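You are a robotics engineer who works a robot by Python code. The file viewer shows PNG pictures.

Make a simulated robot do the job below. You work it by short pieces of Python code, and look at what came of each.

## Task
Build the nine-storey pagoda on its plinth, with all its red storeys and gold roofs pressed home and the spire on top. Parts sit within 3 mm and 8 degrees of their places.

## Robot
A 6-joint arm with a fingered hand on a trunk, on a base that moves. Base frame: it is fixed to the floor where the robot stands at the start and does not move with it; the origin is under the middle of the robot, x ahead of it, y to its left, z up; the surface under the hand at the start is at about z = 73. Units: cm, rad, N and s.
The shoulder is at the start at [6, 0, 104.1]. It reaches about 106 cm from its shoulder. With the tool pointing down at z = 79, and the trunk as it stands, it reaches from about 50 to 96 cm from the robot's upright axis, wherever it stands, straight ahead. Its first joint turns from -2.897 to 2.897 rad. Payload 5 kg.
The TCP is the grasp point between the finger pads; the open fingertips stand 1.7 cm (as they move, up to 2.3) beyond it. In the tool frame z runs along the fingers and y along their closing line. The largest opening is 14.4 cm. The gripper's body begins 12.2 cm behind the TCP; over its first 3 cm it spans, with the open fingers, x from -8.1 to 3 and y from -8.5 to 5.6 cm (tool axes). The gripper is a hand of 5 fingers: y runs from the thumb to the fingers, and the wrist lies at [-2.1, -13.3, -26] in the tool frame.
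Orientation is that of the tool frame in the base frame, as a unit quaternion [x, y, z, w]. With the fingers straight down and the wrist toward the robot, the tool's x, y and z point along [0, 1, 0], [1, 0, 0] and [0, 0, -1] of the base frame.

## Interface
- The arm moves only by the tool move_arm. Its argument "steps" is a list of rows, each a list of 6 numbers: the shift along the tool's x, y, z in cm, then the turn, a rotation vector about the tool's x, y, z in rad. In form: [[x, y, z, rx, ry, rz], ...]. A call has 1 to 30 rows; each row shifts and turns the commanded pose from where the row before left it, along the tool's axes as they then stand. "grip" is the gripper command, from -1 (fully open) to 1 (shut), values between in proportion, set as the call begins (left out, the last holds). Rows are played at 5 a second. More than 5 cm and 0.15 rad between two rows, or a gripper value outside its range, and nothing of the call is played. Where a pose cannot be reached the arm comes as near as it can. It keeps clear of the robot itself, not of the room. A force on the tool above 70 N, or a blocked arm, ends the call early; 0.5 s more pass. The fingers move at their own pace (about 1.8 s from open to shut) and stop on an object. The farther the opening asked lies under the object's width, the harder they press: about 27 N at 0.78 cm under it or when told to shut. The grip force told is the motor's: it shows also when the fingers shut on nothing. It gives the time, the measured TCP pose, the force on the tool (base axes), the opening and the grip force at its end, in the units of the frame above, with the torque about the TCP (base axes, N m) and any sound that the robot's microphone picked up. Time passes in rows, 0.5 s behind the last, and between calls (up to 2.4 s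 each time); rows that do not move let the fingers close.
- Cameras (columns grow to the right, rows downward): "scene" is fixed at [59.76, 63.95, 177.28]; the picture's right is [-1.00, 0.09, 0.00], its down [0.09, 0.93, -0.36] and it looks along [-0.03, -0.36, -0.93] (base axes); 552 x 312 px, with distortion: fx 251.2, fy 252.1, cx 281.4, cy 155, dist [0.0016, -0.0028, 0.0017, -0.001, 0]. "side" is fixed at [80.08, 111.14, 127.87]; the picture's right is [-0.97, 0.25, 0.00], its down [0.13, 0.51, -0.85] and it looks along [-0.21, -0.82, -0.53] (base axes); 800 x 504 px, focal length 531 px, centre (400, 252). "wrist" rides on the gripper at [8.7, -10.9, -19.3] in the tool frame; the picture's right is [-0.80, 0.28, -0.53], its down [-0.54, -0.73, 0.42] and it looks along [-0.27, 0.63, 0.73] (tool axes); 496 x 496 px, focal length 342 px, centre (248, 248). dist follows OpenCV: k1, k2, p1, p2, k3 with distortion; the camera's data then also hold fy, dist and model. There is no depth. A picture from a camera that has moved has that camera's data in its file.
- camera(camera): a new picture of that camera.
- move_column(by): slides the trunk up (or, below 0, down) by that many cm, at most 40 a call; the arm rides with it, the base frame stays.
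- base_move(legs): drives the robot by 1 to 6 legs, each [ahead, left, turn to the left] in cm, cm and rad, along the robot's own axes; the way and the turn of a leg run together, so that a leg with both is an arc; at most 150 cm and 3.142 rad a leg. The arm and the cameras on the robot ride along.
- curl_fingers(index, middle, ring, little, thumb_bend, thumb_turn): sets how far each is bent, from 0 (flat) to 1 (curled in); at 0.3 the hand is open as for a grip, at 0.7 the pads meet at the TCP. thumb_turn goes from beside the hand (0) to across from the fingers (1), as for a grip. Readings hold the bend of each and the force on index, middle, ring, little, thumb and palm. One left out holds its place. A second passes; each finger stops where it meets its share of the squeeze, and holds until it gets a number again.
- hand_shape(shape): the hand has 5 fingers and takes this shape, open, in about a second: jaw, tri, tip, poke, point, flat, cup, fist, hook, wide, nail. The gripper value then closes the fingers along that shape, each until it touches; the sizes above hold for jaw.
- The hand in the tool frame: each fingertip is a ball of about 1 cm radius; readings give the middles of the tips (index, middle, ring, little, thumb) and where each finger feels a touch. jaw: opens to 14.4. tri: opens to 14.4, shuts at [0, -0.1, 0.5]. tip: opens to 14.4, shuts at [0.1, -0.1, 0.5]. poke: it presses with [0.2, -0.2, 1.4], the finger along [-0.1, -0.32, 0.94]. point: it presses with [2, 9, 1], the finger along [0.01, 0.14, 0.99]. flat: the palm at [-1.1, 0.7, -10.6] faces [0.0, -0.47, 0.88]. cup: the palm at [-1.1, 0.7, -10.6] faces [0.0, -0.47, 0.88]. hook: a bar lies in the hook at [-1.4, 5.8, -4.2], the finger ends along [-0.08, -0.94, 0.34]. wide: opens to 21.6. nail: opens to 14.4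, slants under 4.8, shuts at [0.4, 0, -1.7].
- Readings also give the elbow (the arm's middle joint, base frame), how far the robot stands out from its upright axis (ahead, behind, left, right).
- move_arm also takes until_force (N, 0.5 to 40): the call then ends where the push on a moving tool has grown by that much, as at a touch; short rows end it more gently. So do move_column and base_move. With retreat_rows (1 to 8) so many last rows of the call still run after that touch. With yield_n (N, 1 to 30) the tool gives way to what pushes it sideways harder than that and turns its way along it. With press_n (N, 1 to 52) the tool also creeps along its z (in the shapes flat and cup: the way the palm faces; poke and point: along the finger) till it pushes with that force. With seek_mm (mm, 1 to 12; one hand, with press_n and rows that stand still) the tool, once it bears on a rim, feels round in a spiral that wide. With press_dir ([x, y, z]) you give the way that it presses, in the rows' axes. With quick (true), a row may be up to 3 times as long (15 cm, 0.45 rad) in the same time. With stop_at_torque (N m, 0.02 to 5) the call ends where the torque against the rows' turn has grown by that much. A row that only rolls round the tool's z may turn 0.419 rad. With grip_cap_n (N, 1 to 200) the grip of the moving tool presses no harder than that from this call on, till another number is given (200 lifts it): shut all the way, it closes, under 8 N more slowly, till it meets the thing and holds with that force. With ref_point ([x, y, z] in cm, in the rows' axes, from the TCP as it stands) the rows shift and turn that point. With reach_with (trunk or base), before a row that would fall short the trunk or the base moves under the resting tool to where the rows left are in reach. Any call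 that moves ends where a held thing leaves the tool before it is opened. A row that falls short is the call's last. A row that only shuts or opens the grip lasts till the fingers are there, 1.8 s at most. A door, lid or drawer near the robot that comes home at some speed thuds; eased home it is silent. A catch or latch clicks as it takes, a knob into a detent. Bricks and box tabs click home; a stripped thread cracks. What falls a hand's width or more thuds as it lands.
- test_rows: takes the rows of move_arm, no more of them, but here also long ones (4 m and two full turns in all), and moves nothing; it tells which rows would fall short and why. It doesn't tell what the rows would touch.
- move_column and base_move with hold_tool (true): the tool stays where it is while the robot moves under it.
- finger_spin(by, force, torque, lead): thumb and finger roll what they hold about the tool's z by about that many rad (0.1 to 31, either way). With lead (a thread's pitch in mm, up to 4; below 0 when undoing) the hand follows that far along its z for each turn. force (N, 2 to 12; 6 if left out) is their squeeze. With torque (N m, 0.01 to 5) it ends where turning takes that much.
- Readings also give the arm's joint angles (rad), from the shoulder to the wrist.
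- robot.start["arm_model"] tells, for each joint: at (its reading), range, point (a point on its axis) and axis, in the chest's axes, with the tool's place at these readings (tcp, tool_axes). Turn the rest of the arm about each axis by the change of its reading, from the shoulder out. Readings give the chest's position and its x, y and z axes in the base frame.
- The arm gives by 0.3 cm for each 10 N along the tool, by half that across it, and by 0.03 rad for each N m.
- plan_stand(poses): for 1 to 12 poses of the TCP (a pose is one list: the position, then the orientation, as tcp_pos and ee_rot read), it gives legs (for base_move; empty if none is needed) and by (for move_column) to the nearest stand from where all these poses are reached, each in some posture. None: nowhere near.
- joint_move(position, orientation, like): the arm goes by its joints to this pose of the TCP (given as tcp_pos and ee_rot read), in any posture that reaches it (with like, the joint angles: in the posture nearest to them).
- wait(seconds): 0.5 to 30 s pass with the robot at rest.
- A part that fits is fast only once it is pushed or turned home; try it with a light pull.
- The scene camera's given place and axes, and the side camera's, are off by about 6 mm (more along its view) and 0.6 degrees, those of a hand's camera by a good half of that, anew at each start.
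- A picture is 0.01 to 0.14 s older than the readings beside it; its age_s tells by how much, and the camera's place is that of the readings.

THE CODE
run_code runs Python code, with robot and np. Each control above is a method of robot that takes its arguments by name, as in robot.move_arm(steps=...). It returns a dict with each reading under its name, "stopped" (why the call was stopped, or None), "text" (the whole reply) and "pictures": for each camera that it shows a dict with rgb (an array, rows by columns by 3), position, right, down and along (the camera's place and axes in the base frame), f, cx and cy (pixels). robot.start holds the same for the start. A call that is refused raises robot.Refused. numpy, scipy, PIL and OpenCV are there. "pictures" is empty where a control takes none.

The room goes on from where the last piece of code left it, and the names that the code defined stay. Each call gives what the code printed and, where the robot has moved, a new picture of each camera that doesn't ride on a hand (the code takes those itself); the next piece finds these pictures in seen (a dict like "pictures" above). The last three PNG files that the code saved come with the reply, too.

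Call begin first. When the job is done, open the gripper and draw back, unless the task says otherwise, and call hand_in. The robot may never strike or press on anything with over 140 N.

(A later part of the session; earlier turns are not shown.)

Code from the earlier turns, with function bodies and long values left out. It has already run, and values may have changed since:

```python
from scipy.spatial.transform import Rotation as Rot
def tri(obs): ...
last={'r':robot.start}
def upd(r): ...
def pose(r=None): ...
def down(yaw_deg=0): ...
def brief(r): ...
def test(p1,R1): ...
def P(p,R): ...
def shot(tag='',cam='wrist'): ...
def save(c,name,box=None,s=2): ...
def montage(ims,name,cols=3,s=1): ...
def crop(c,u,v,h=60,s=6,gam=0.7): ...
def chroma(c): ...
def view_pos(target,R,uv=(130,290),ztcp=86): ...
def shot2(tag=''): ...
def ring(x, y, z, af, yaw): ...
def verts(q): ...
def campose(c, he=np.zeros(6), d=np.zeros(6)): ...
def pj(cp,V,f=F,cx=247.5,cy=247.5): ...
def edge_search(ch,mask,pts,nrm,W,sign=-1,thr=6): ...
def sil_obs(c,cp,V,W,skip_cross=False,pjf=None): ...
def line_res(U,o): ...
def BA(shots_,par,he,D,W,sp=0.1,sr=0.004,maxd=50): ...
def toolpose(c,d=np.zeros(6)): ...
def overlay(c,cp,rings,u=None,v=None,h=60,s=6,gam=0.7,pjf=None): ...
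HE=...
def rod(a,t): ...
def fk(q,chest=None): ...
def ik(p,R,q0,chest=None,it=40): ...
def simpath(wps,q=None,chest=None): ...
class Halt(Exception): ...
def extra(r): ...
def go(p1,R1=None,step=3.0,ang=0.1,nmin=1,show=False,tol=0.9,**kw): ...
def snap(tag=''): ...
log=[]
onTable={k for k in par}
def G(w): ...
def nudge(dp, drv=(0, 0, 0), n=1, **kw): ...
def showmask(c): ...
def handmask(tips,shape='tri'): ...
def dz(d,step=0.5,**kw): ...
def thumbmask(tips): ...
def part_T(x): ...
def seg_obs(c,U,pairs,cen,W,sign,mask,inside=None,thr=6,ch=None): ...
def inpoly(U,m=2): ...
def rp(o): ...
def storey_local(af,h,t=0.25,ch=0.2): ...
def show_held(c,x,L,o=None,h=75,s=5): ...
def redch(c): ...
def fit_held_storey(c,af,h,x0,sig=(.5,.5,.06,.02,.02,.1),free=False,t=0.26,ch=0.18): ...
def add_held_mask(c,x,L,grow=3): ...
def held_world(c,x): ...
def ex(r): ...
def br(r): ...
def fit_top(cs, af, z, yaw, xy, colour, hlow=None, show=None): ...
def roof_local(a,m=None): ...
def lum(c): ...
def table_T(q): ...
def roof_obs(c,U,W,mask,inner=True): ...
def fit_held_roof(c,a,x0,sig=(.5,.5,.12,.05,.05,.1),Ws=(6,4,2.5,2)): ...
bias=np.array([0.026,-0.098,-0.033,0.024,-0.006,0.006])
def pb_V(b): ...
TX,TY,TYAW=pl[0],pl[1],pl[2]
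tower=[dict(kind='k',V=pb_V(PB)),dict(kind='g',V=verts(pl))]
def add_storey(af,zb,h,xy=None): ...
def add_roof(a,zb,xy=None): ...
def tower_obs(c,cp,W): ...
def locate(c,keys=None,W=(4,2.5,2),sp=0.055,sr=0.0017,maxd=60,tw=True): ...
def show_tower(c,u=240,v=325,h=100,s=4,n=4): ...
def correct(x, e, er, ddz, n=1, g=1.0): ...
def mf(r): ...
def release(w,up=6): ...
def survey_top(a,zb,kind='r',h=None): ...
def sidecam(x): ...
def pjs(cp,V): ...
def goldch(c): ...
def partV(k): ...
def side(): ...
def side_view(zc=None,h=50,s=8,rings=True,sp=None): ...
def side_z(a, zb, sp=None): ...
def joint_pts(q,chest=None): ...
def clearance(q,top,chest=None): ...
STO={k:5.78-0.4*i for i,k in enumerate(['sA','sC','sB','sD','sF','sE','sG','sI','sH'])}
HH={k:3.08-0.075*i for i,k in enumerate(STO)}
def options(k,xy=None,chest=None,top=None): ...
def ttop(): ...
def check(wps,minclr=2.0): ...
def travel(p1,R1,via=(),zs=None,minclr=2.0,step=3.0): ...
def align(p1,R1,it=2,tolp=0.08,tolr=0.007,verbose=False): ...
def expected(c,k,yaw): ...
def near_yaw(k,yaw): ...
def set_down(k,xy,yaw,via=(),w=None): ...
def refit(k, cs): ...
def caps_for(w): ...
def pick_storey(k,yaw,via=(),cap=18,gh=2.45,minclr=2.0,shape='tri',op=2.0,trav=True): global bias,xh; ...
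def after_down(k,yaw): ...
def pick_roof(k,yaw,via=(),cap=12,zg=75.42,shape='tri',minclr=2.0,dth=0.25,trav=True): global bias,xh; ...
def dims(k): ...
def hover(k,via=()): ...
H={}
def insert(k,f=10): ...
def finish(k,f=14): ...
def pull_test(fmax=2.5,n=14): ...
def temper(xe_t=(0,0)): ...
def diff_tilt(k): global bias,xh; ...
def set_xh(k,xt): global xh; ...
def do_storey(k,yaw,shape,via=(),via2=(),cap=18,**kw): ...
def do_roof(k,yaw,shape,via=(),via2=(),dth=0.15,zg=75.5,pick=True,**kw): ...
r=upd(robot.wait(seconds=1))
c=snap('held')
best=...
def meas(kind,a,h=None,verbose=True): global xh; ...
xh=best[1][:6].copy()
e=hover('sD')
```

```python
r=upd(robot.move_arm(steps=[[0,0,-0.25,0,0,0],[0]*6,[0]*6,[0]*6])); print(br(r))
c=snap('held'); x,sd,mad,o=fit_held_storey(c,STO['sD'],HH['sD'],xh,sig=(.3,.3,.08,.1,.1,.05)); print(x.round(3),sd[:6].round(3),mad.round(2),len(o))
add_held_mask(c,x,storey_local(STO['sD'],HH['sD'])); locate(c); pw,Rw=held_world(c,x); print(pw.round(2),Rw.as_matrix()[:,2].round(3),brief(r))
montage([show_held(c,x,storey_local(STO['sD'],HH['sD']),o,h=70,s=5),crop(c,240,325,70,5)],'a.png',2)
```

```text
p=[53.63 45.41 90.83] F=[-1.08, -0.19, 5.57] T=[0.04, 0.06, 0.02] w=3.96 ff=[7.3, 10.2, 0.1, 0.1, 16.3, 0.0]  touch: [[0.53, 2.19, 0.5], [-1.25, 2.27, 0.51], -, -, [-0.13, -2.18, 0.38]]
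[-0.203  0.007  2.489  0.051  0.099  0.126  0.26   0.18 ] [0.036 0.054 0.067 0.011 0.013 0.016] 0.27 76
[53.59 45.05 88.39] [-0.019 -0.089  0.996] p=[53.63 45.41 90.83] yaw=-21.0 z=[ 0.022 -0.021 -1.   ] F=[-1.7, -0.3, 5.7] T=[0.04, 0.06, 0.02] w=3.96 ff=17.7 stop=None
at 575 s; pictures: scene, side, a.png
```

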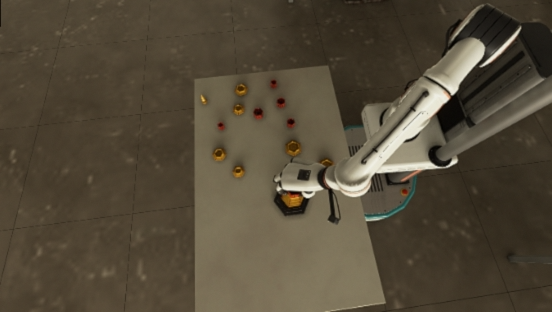

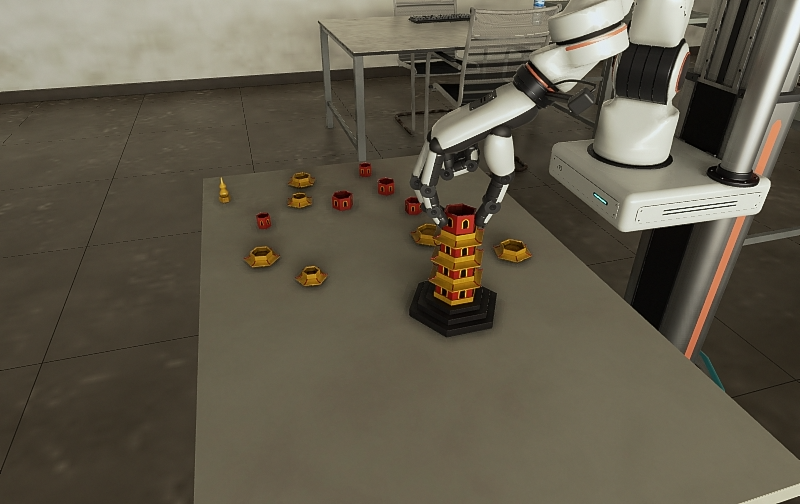

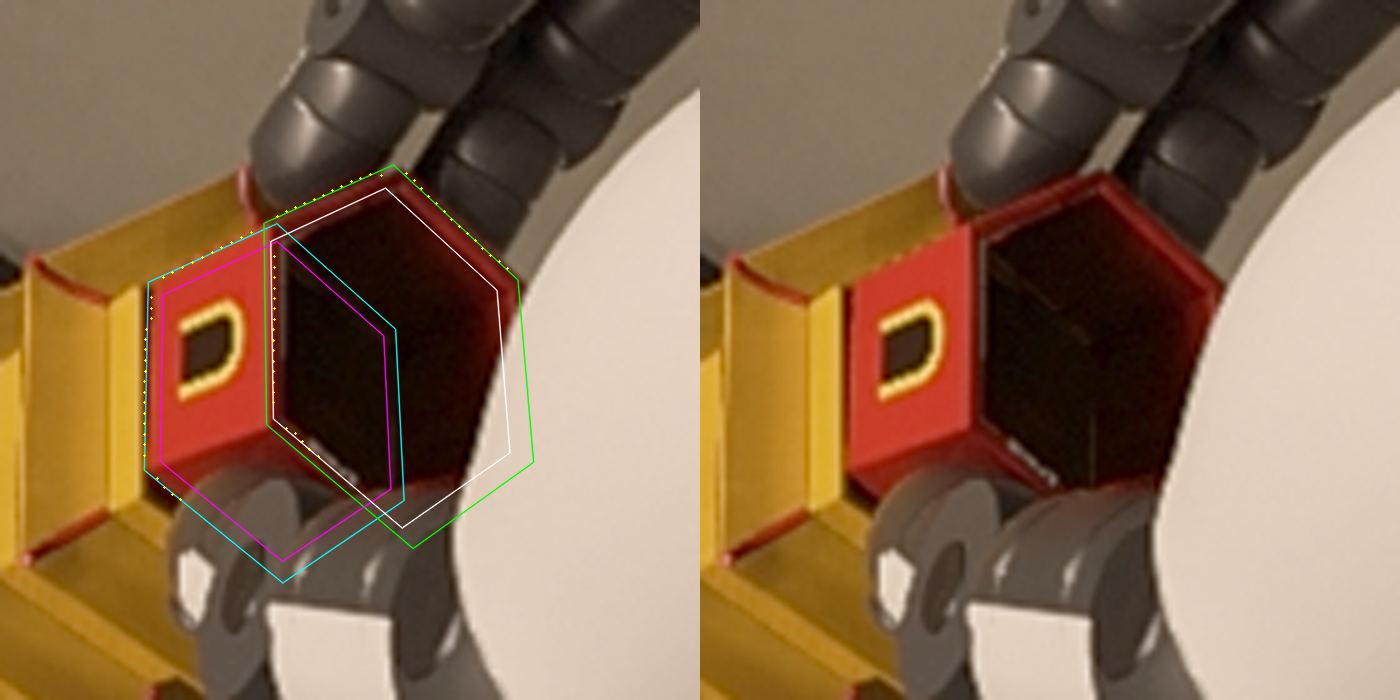

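```python
dz(0.8,0.2); r=dz(5,1); print(br(r))
go([63,25,96],down(-40)); r=upd(robot.wait(seconds=1))
c=snap('held'); x,sd,mad,o=fit_held_storey(c,STO['sD'],HH['sD'],x[:6],sig=(.3,.3,.08,.05,.05,.05)); print(x.round(3),sd[:6].round(3),mad.round(2),len(o))
xh=x[:6].copy(); i0=show_held(c,x,storey_local(STO['sD'],HH['sD']),o,h=60,s=5)
if mad>0.3: raise Halt('fit')
set_down('sD',(64,17),-55,w=6.5); i1=after_down('sD',-55)
montage([i0,i1],'a.png',2); save(side_view(),'b.png',s=1)
```

```text
p=[53.4  45.24 96.52] F=[-0.3, 0.3, 1.0] T=[-0.02, 0.04, 0.03] w=3.9 ff=[4.8, 8.0, 0.0, 0.1, 10.9, 0.1]  touch: [[0.53, 2.37, 0.49], [-1.09, 2.29, 0.56], -, -, [-0.11, -2.19, 0.37]]
[-0.369  0.028  2.555  0.037  0.052  0.131  0.26   0.18 ] [0.027 0.04  0.062 0.006 0.006 0.012] 0.12 99
{'q': array([-0.16,  0.51,  0.  ,  1.98, -1.37,  0.74,  1.77]), 'marg': np.float64(0.59), 'sing': np.float64(0.74), 'err': np.float64(0.0), 'clr': (10.7, 9)}
  aligned 1 [0.04 0.04 0.05] [-3.  2.  2.]
down p=[64.51 17.36 75.4 ] F=[-0.2, -0.1, 0.7] T=[0.07, -0.03, -0.03] w=4.01 ff=[5.8, 8.8, 0.0, 0.1, 12.4, 0.0] STOP:stopped in row 10: the force on the tool changed by as much  touch: [[0.53, 2.21, 0.55], [-1.04, 2.3, 0.51], -, -, [-0.17, -2.19, 0.44]]
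rel p=[64.49 17.4  75.42] F=[0.02, 0.17, 0.14] T=[0.02, -0.01, -0.01] w=6.42 ff=[0.1, 0.0, 0.0, 0.0, 0.0, 0.0]  
refit sD [64. 17.  5.] -> [64.08 16.96  4.12] mad 0.2 93
at 592 s; pictures: scene, side, a.png, b.png
```

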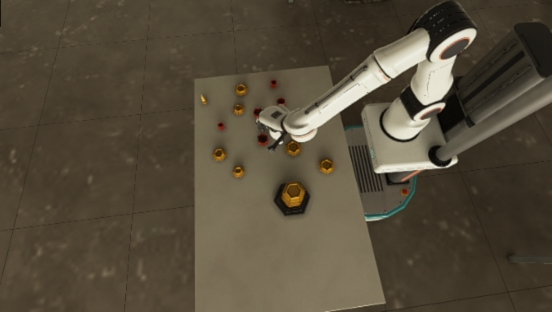

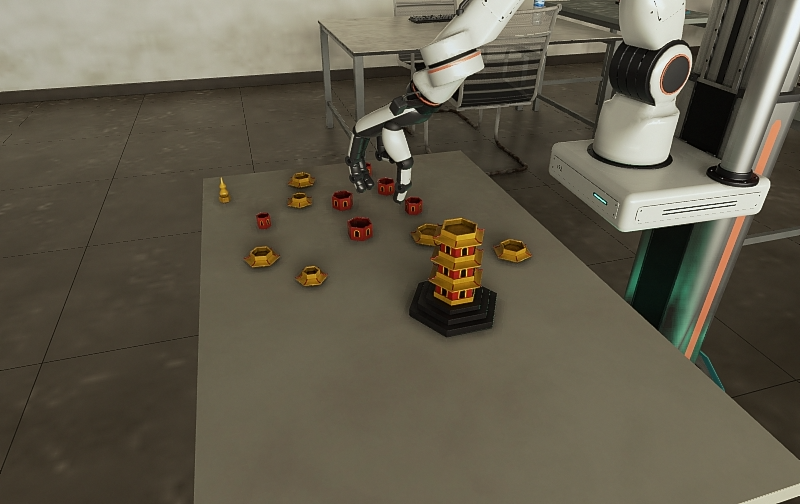

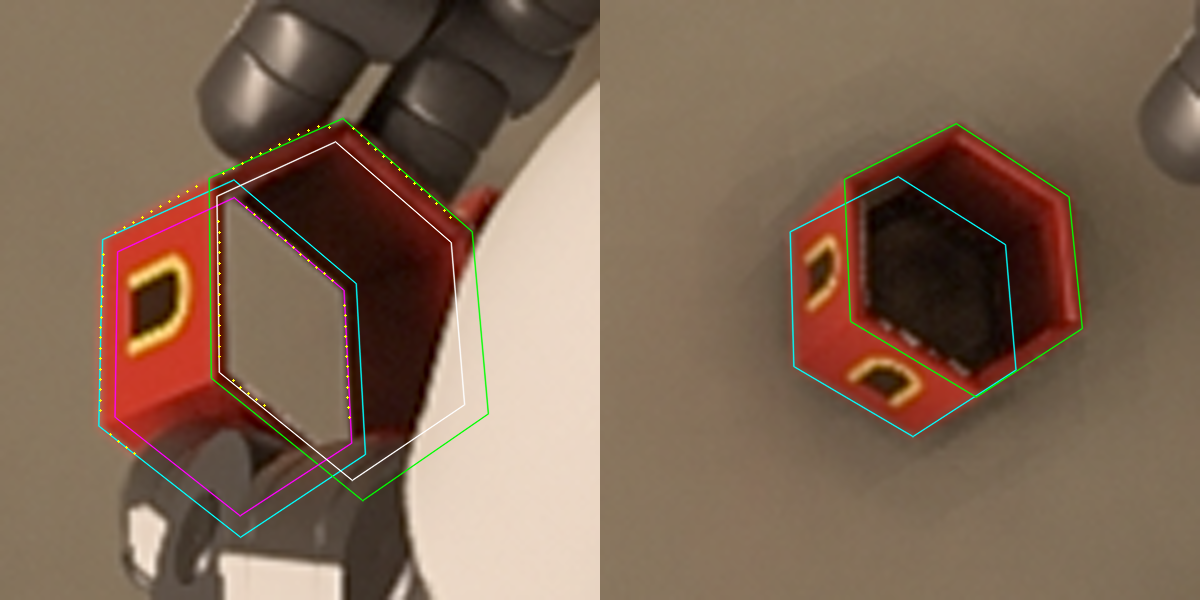

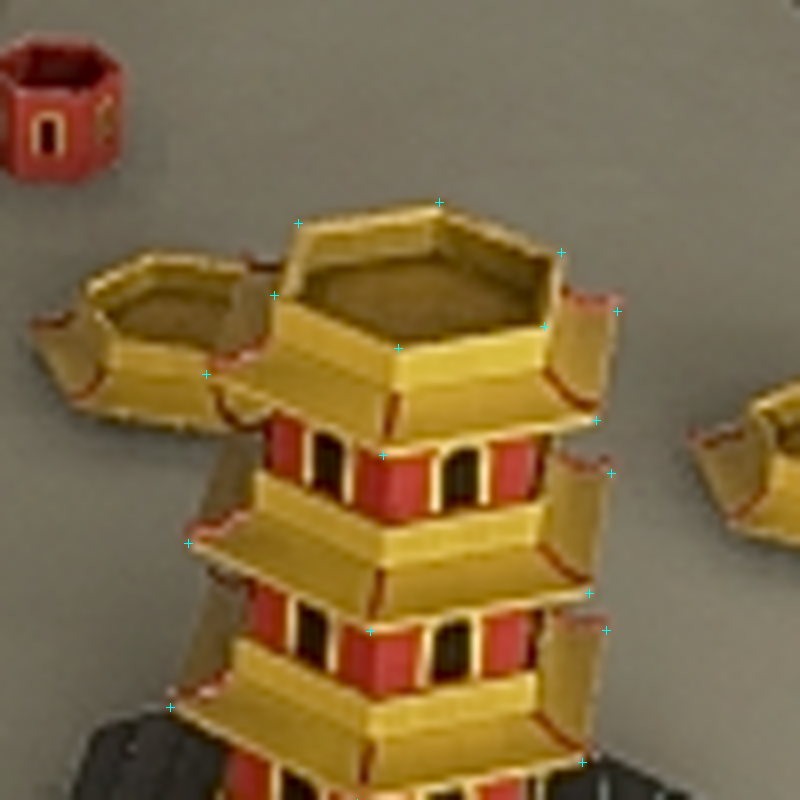

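```python
AIM=np.array([-0.01,-0.02])
def hover(k,via=(),trav=True):
    a,h=dims(k); rim=ttop()
    if trav:
        p,R=part_T(xh-bias); Rt=Rot.from_euler('z',TYAW-60,degrees=True)*R.inv(); pt=np.array([TX,TY,rim+4])-Rt.apply(p)
        s=travel(pt,Rt,via,zs=max(rim+7,86),minclr=1.0)
        c,x,pw,e,er=meas(k[0],a,h); e=e+AIM
        if np.linalg.norm(e)>0.9 or abs(er).max()>0.06: raise Halt('off')
        correct(x,e,er*0.8,rim+1.8-pw[2],3)
    c,x,pw,e,er=meas(k[0],a,h); e=e+AIM
    for i in range(6):
        correct(x,e,er*0.6,rim+1.1-pw[2],2,g=0.85); dz(-0.75,0.25); c,x,pw,e,er=meas(k[0],a,h); e=e+AIM
        if np.linalg.norm(e)<0.06 and abs(er).max()<0.015: break
    H['m']=(c,x,pw,e,er)
    montage([show_held(c,c['xraw'],c['L'],c['o'],h=80,s=4),show_tower(c,h=80,s=4)],'a.png',2)
    return np.linalg.norm(e)
def insert(k,f=10):
    a,h=dims(k); c,x,pw,e,er=H['m']; rim=ttop(); depth=0.8 if k[0]=='s' else 0.43
    zoff=pose()[0][2]-pw[2]; zoff=(zoff+x[2])/2
    r=dz(-(pw[2]-rim+depth+0.35),0.08,until_force=3.5); print('touch',br(r)); snapd='snap' in r['text']
    zb=pose()[0][2]-zoff; print('  base z ~',zb.round(2),'rim',round(rim,2))
    if not snapd:
        r=upd(robot.move_arm(steps=[[0]*6]*10,press_n=4,yield_n=1)); print('press4',br(r)); snapd|='snap' in r['text']
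        zb=pose()[0][2]-zoff; print('  base z ~',zb.round(2))
        if not snapd and zb>rim-depth+0.3: return False,zb
    r=upd(robot.move_arm(steps=[[0]*6]*10,press_n=f,yield_n=2)); print('press',br(r)); snapd|='snap' in r['text']
    zb=pose()[0][2]-zoff; print('  base z ~',zb.round(2),'want',round(rim-depth,2),'snap',snapd)
    return snapd,zb
do_storey('sD',-55,'tip',cap=20)
```

```text
{'q': array([-0.14,  0.48,  0.  ,  1.96, -1.25,  0.79,  1.74]), 'marg': np.float64(0.49), 'sing': np.float64(0.79), 'err': np.float64(0.0), 'clr': (14.2, 4)}
  aligned 1 [ 0.02 -0.04 -0.14] [ 4. -3.  4.]
  aligned 1 [0.07 0.03 0.04] [ 6.  4. -3.]
grip p=[64.13 16.83 75.47] F=[0.06, -0.14, 0.2] T=[-0.01, -0.01, -0.01] w=4.1 ff=[18.8, 0.0, 0.1, 0.0, 18.7, 0.0]  touch: [[0.0, 2.26, 0.46], -, -, -, [0.03, -2.26, 0.42]]
lift p=[64.08 16.98 80.98] F=[-0.11, 0.18, -0.19] T=[-0.01, -0.02, 0.01] w=4.1 ff=[18.8, 0.1, 0.0, 0.1, 18.8, 0.0]  touch: [[0.0, 2.26, 0.46], -, -, -, [0.08, -2.33, 0.48]]
exp [ 0.072  0.002  2.415  0.007 -0.     0.003] fit [0.004 0.002 2.444 0.004 0.003 0.006] mad 0.09 108
inhand [0.031 0.006 2.446 0.002 0.001 0.012] mad 0.09 part [53.36 44.75 92.43] err [0.04 0.13] [-1.  4.  3.] d [ 0.01 -0.03 -0.01] n [65, 35, 8, 21]
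inhand [0.041 0.004 2.442 0.001 0.001 0.008] mad 0.08 part [53.43 44.82 90.53] err [-0.03  0.06] [-0.  3. -0.] d [ 0.01 -0.07  0.01] n [72, 38, 9, 20]
inhand [ 0.04   0.013  2.439  0.004  0.01  -0.002] mad 0.13 part [53.32 44.75 88.89] err [0.08 0.12] [ -8.  -5. -12.] d [ 0.04 -0.03  0.01] n [70, 41, 12, 19]
inhand [ 0.024  0.01   2.439  0.005  0.006 -0.   ] mad 0.16 part [53.41 44.88 89.13] err [-0.02 -0.  ] [-1. -1. -1.] d [-0.03 -0.08 -0.02] n [73, 40, 12, 18]
touch p=[53.47 44.88 89.96] F=[-0.9, -0.1, 0.0] T=[0.0, -0.02, -0.03] w=4.0 ff=[18.5, 0.0, 0.0, 0.0, 19.2, 0.0] STOP:stopped in row 20: the force on the tool changed by as much  touch: [[-0.16, 2.28, 0.57], -, -, -, [-0.06, -2.33, 0.34]] | heard: snap
  base z ~ 87.48 rim 88.61
press p=[53.39 44.83 90.09] F=[-0.51, -0.5, 9.04] T=[0.01, 0.0, -0.02] w=4.01 ff=[20.0, 0.0, 0.0, 0.0, 20.3, 0.1]  touch: [[-0.08, 2.31, 0.52], -, -, -, [0.01, -2.38, 0.46]]
  base z ~ 87.61 want 87.81 snap True
press2 p=[53.41 44.85 90.06] F=[-1.08, -0.55, 13.03] T=[-0.01, 0.03, -0.01] w=3.98 ff=[20.3, 0.2, 0.1, 0.0, 21.0, 0.0]  touch: [[-0.17, 2.33, 0.56], -, -, -, [0.03, -2.26, 0.38]]
pull [(0.03, 8.7), (0.06, 4.4), (0.07, 2.6), (-0.05, 0.1), (-0.03, -2.3), (-0.01, -5.6)] HELD
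rel p=[53.37 44.9  90.05] F=[0.2, -0.24, -0.12] T=[-0.04, 0.0, -0.02] w=6.43 ff=[0.0, 0.1, 0.0, 0.0, 0.0, 0.0]  
d [ 0.02 -0.15  0.05] top 90.66
at 638 s; pictures: scene, side, c.png, a.png, b.png
```

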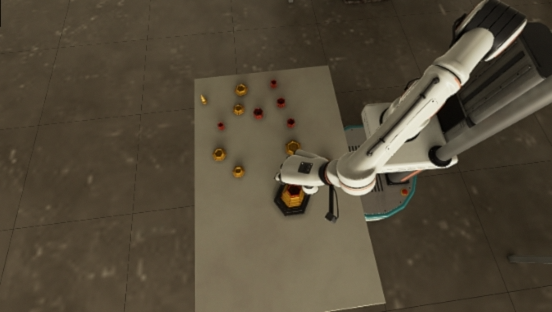

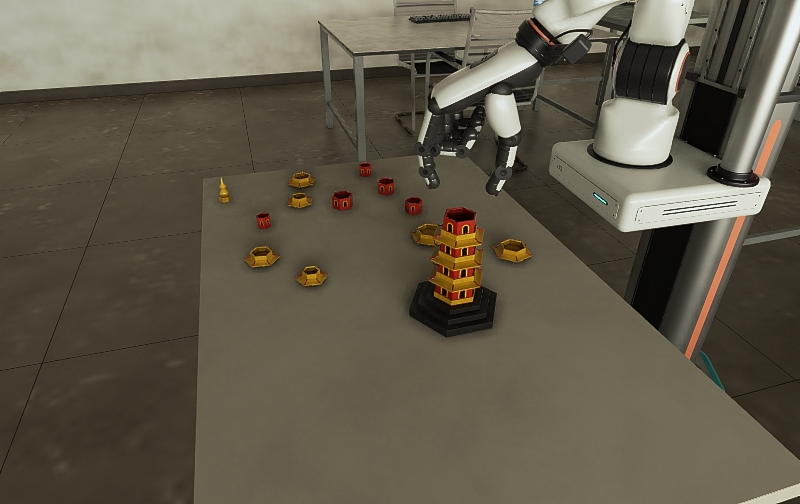

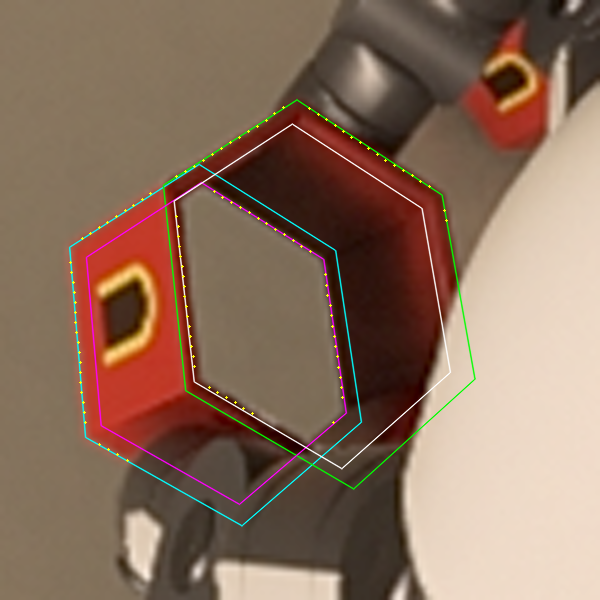

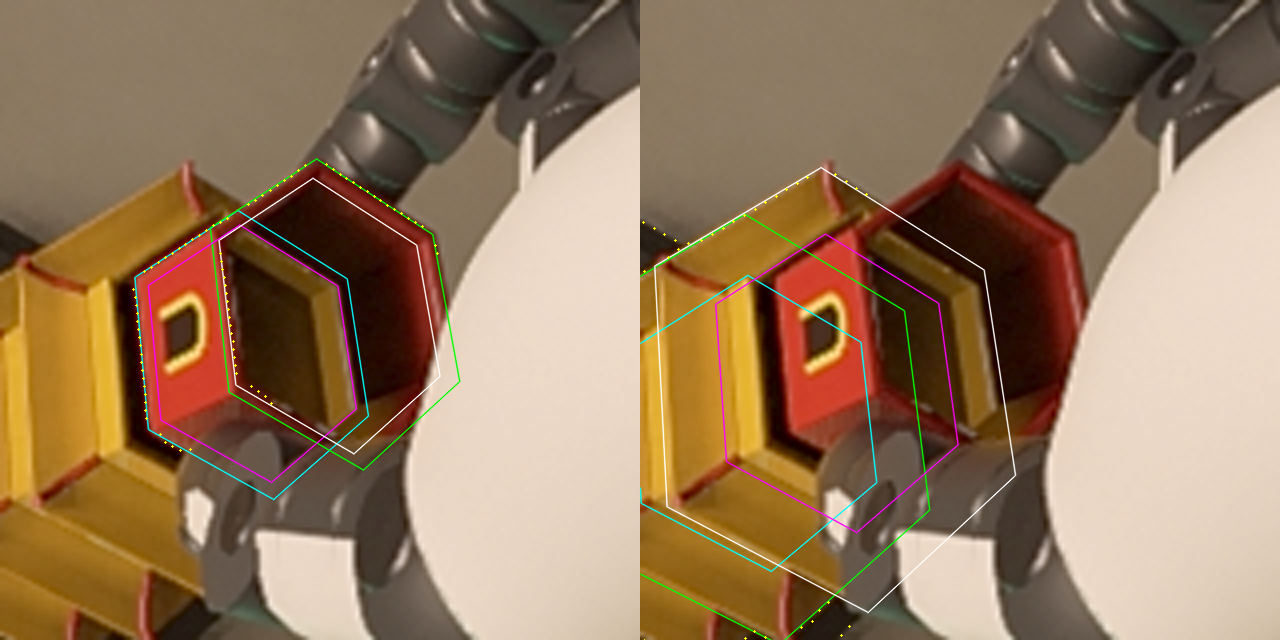

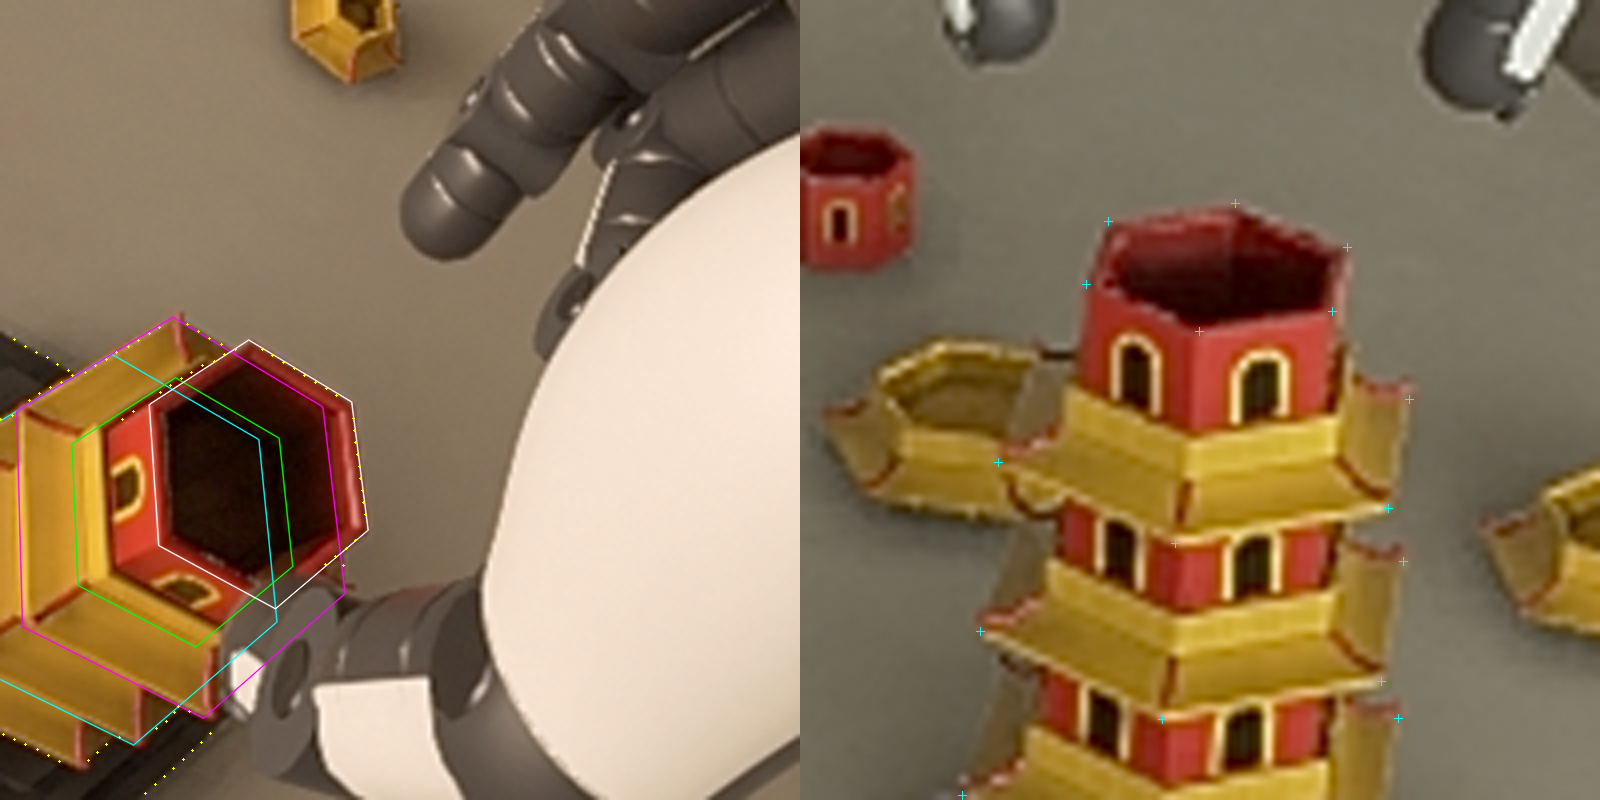

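```python
tower[-1]['V'][:,2]-=0.06
def finish(k,f=14):
    a,h=dims(k); rim=ttop()
    r=upd(robot.move_arm(steps=[[0]*6]*7,press_n=f)); print('press2',br(r))
    if not pull_test(): raise Halt('pull')
    release(a+2.0 if k[0]=='s' else a+1.8,6)
    if k[0]=='s': add_storey(a,rim-0.84,h)
    else:
        z=side_z(a,rim-0.41); add_roof(a,(z+rim-0.41)/2)
    c=snap('tw'); locate(c); print('d',(c['d']-c['d0'])[:3].round(2),'top',round(ttop(),2))
    montage([show_tower(c,h=100,s=3),side_view(s=6)],'b.png',2)
do_roof('rD',-60,'tip',dth=0.12,zg=75.47,cap=13)
```

```text
{'q': array([-0.35,  0.27,  0.  ,  2.32, -1.31,  0.88,  2.06]), 'marg': np.float64(0.25), 'sing': np.float64(0.88), 'err': np.float64(0.0), 'clr': (5.0, 3)}
  aligned 1 [-0.02 -0.01 -0.07] [ 3. -4. -3.]
  aligned 1 [-0.05  0.06 -0.05] [-1.  2.  2.]
bias [ 0.006 -0.013 -0.004  0.    -0.001 -0.001]
grip p=[50.55 21.83 75.4 ] F=[0.21, 0.19, -0.14] T=[0.0, 0.01, 0.01] w=4.25 ff=[11.9, 0.0, 0.1, 0.1, 11.9, 0.1]  touch: [[0.11, 2.34, 0.73], -, -, -, [-0.03, -2.44, 0.46]]
lift p=[50.67 21.82 76.22] F=[-0.03, -0.31, -0.72] T=[-0.01, -0.03, -0.05] w=4.22 ff=[11.8, 0.0, 0.0, 0.0, 11.7, 0.1]  touch: [[0.14, 2.38, 0.59], -, -, -, [0.0, -2.32, 0.48]]
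exp [-0.023 -0.122  2.5    0.019 -0.002 -0.002] fit [-0.049 -0.078  2.483  0.02  -0.01  -0.015] mad 0.22 132
free [-0.03  -0.137  2.392  0.032 -0.018 -0.011]
before-exp [ 0.    -0.045 -0.039  0.023 -0.017 -0.002] after-before [-0.024  0.071  0.005 -0.019  0.003 -0.011] true est [-0.047 -0.051  2.505 -0.     0.001 -0.013]
xh [-0.044 -0.062  2.503  0.01  -0.001 -0.016]
creep [ 0.013  0.011  0.005  0.001 -0.002  0.015] .03] w=4.16 ff=[11.9, 0.1, 0.0, 0.1, 11.8, 0.0]  touch: [[0.11, 2.4, 0.65], -, -, -, [-0.03, -2.36, 0.49]]
inhand [-0.011 -0.051  2.503  0.01  -0.005 -0.002] mad 0.22 part [53.46 44.71 94.62] err [-0.06  0.17] [-2. -4. 11.] d [ 0.02 -0.02 -0.02] n [74, 33, 7, 20, 7]
inhand [-0.009 -0.05   2.502  0.01  -0.005 -0.009] mad 0.32 part [53.44 44.9  92.49] err [-0.04 -0.02] [ 1.  3. -2.] d [-0.01 -0.06 -0.01] n [74, 35, 9, 14]
inhand [-0.002 -0.054  2.501  0.01  -0.005 -0.005] mad 0.24 part [53.52 44.82 91.12] err [-0.12  0.06] [-0.  3.  1.] d [-0.01 -0.05 -0.01] n [83, 38, 9, 10]
inhand [-0.05  -0.07   2.499  0.01  -0.005 -0.012] mad 0.36 part [53.3  44.85 90.86] err [0.1  0.03] [ 2. -4. -7.] d [ 0.07 -0.11  0.03] n [89, 36, 10, 10]
inhand [ 0.012 -0.066  2.503  0.01  -0.004 -0.   ] mad 0.26 part [53.53 44.85 91.07] err [-0.13  0.03] [ 2.  3. 15.] d [-0.01 -0.02  0.  ] n [87, 37, 10, 10]
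inhand [-0.026 -0.093  2.5    0.01  -0.005 -0.007] mad 0.27 part [53.26 44.87 90.8 ] err [0.13 0.01] [-4.  3. -2.] d [-0.01 -0.06 -0.  ] n [82, 37, 9, 9]
inhand [-0.047 -0.097  2.5    0.01  -0.006 -0.015] mad 0.28 part [53.42 44.95 91.  ] err [-0.03 -0.08] [-5. -6. -9.] d [-0.02 -0.05 -0.02] n [79, 37, 9, 9]
inhand [-0.031 -0.082  2.501  0.01  -0.005 -0.009] mad 0.25 part [53.41 44.8  90.93] err [-0.01  0.07] [ 3. -1.  4.] d [-0.02 -0.07  0.  ] n [90, 37, 10, 10]
touch p=[53.43 44.83 92.63] F=[0.2, -0.3, 0.4] T=[-0.06, -0.13, 0.04] w=4.2 ff=[14.4, 0.1, 0.0, 0.0, 11.7, 0.0] STOP:stopped in row 14: the force on the tool changed by as much  touch: [[0.13, 2.54, 0.82], -, -, -, [-0.03, -2.38, 0.43]] | heard: snap
  base z ~ 90.12 rim 90.6
press p=[53.53 44.86 92.6 ] F=[0.29, -0.55, 8.92] T=[-0.05, -0.12, -0.05] w=4.25 ff=[18.2, 0.0, 0.0, 0.0, 14.7, 0.0]  touch: [[0.24, 2.68, 1.01], -, -, -, [-0.12, -2.73, 0.65]]
  base z ~ 90.09 want 90.17 snap True
press2 p=[53.55 44.87 92.59] F=[-0.15, -0.97, 12.97] T=[-0.04, -0.12, -0.05] w=4.29 ff=[19.2, 0.0, 0.0, 0.0, 16.9, 0.0]  touch: [[0.21, 2.76, 1.11], -, -, -, [-0.19, -2.79, 0.85]]
pull [(0.01, 9.8), (0.02, 4.0), (0.03, 2.2), (0.04, -0.0), (0.08, -5.0)] HELD
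rel p=[53.38 44.75 92.62] F=[0.34, 0.2, -0.35] T=[-0.02, 0.01, 0.0] w=6.26 ff=[0.1, 0.0, 0.1, 0.0, 0.0, 0.0]  
side: dx 0.02 zb 90.19 n 38
d [ 0.02  0.05 -0.05] top 92.24
at 688 s; pictures: scene, side, c.png, a.png, b.png
```

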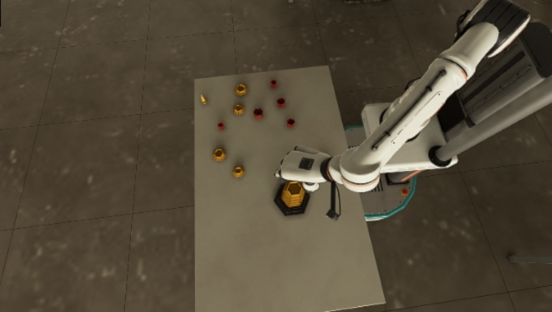

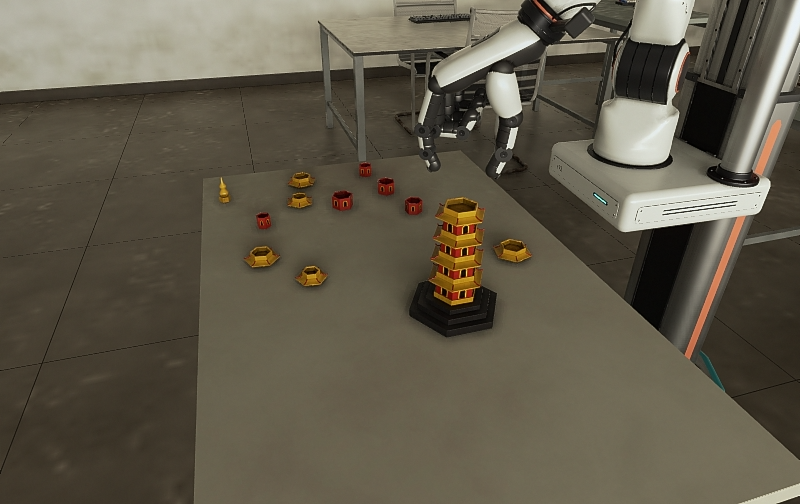

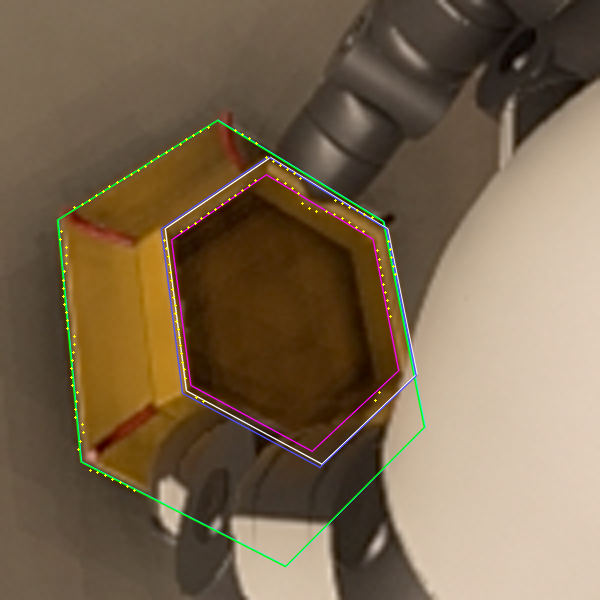

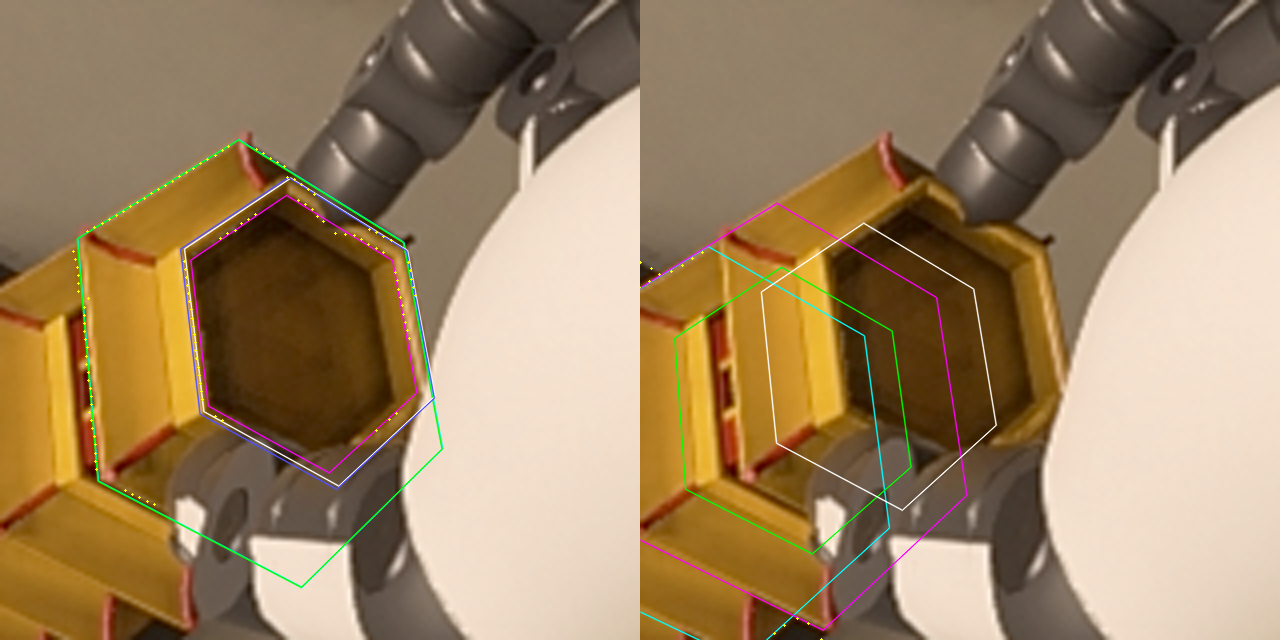

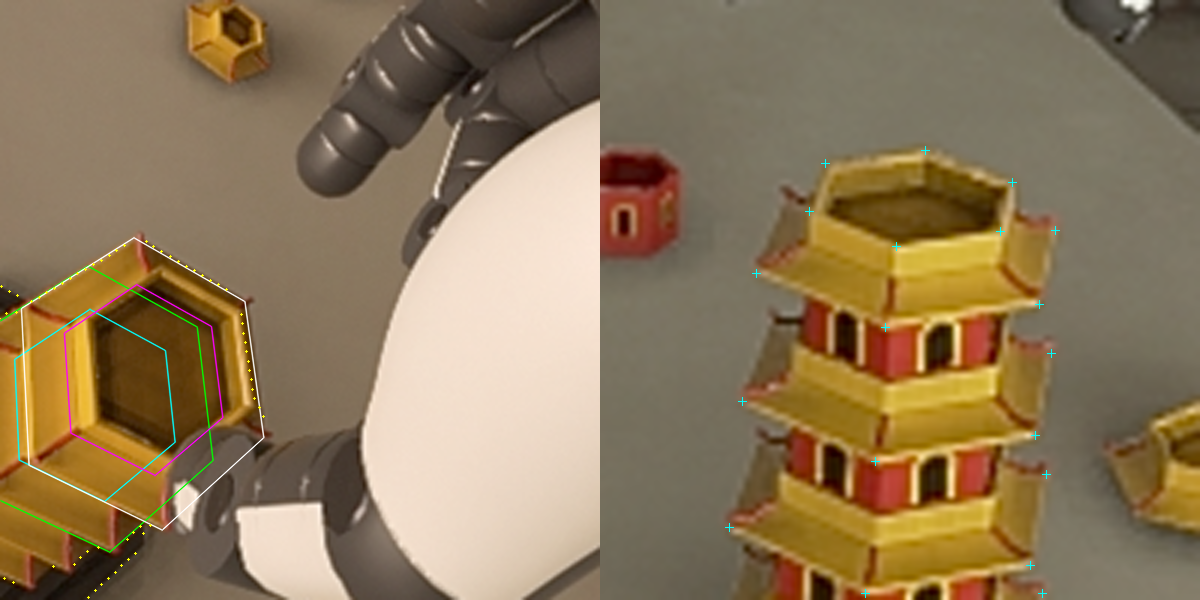

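```python
def hover(k,via=(),trav=True):
    a,h=dims(k); rim=ttop()
    if trav:
        p,R=part_T(xh-bias); Rt=Rot.from_euler('z',TYAW-60,degrees=True)*R.inv(); pt=np.array([TX,TY,rim+4])-Rt.apply(p)
        s=travel(pt,Rt,via,zs=max(rim+7,86),minclr=1.0)
        c,x,pw,e,er=meas(k[0],a,h); e=e+AIM
        if np.linalg.norm(e)>0.9 or abs(er).max()>0.06: raise Halt('off')
        correct(x,e,er*0.8,rim+1.8-pw[2],3)
    c,x,pw,e,er=meas(k[0],a,h); e=e+AIM
    for i in range(7):
        correct(x,e,er*0.4,0.7+(rim+0.4-pw[2])*(1 if i==0 else 0.5),2,g=0.55); dz(-0.7,0.25); c,x,pw,e,er=meas(k[0],a,h); e=e+AIM
        if np.linalg.norm(e)<0.06 and abs(er).max()<0.018: break
    H['m']=(c,x,pw,e,er)
    montage([show_held(c,c['xraw'],c['L'],c['o'],h=75,s=4),show_tower(c,h=75,s=4)],'a.png',2)
    return np.linalg.norm(e)
do_storey('sF',-83,'tip',cap=20,via=[(60,22,-55)],via2=[(60,22,-55)])
```

```text
{'q': array([ 0.07,  0.61,  0.  ,  1.73, -1.15,  1.03,  1.71]), 'marg': np.float64(0.59), 'sing': np.float64(1.03), 'err': np.float64(0.0), 'clr': (4.5, 3)}
  aligned 1 [ 0.    0.04 -0.07] [8. 1. 3.]
  aligned 1 [-0.02 -0.05  0.06] [1. 0. 4.]
grip p=[65.48  3.02 75.37] F=[-0.25, -0.39, 0.16] T=[0.0, -0.01, -0.02] w=3.84 ff=[17.0, 0.0, 0.0, 0.0, 17.0, 0.0]  touch: [[-0.04, 2.09, 0.52], -, -, -, [0.02, -2.12, 0.39]]
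lift p=[65.39  2.98 80.91] F=[-0.25, -0.05, -0.14] T=[-0.04, -0.01, -0.02] w=3.84 ff=[17.0, 0.0, 0.0, 0.0, 16.9, 0.1]  touch: [[-0.07, 2.09, 0.5], -, -, -, [-0.02, -2.1, 0.4]]
exp [-0.024  0.046  2.388  0.001 -0.    -0.004] fit [ 0.029 -0.05   2.417  0.007  0.011 -0.008] mad 0.13 90
STOPPED stopped in row 7: the held thing left the tool; the commanded pose is now the measured one
Traceback (most recent call last):
  File "code54", line 5, in do_storey
    temper(); e=hover(k,via2)
                ~~~~~^^^^^^^^
  File "code63", line 6, in hover
    s=travel(pt,Rt,via,zs=max(rim+7,86),minclr=1.0)
  File "code41", line 20, in travel
    for p,R in wps: go(p,R,step=step)
                    ~~^^^^^^^^^^^^^^^
  File "code18", line 18, in go
    if r['stopped'] or np.linalg.norm(p-p1)>tol or (R*R1.inv()).magnitude()>0.03: raise Halt('miss '+brief(r)+extra(r))
                                                                                  ^^^^^^^^^^^^^^^^^^^^^^^^^^^^^^^^^^^^^
Halt: miss p=[65.38  2.95 94.89] yaw=-83.1 z=[ 0.006  0.    -1.   ] F=[-0.5, 0.0, -0.8] T=[0.0, -0.02, 0.01] w=1.28 ff=0.1 stop=stopped in row 7: the held thing left the tool; the commanded pose is now the measured onejoints allow a turn about the tool's z of: [1.396, -0.873] | heard: thud | stopped in row 7: the held thing left the tool; the commanded pose is now the measured one
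at 707 s; pictures: scene, side, c.png
```

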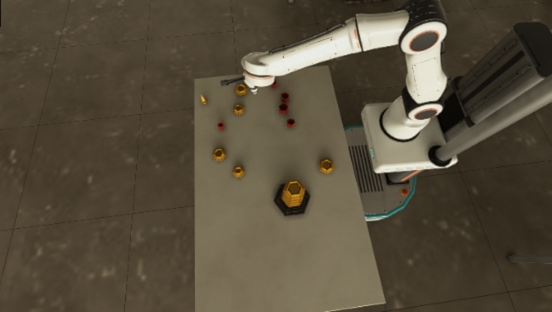

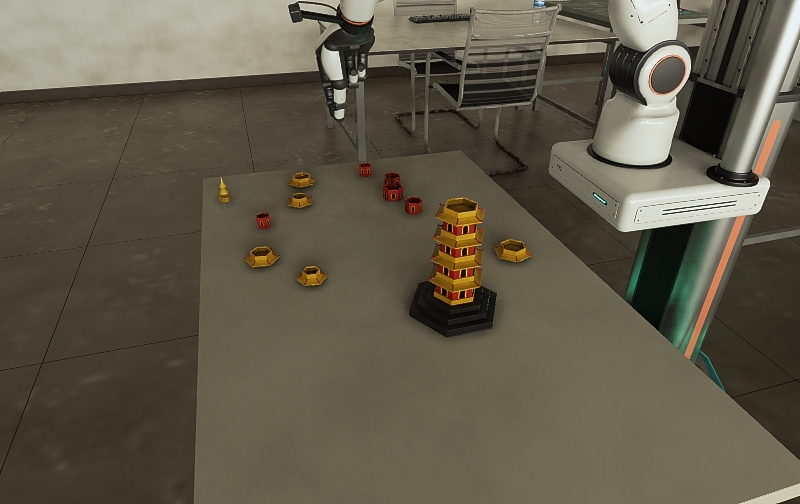

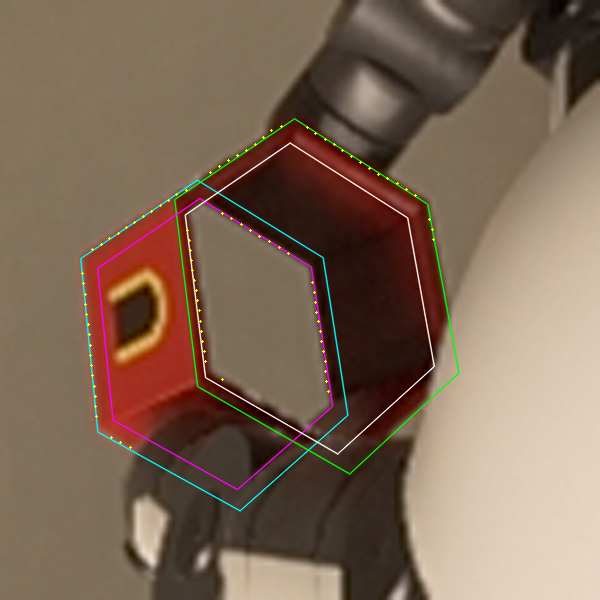

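```python
s=side(); save(s,'a.png',(340,150,440,230),10)
onTable.discard('sE')
upd(robot.move_arm(steps=[[0]*6],grip=G(7)))
cs=[]
for yw,uv,z in [(-75,(170,270),86),(-50,(150,300),85)]:
    p=view_pos([53.5,-2,74],down(yw),uv,z); check([(p,down(yw))]); go(p,down(yw)); cs.append(snap())
montage([crop(c,*pj(campose(c,HE),np.array([[53.5,-2,74.5]]))[0],100,4) for c in cs],'b.png',2)
print(log[-3]['tag'],log[-3]['tips'])
```

```text
held [[  0.01   2.82   0.51]
 [ -1.18  -0.38  -8.34]
 [ -3.5   -0.65  -9.33]
 [ -5.27  -0.83 -10.  ]
 [  0.06  -2.83   0.31]]
at 711 s; pictures: scene, side, a.png, b.png
```

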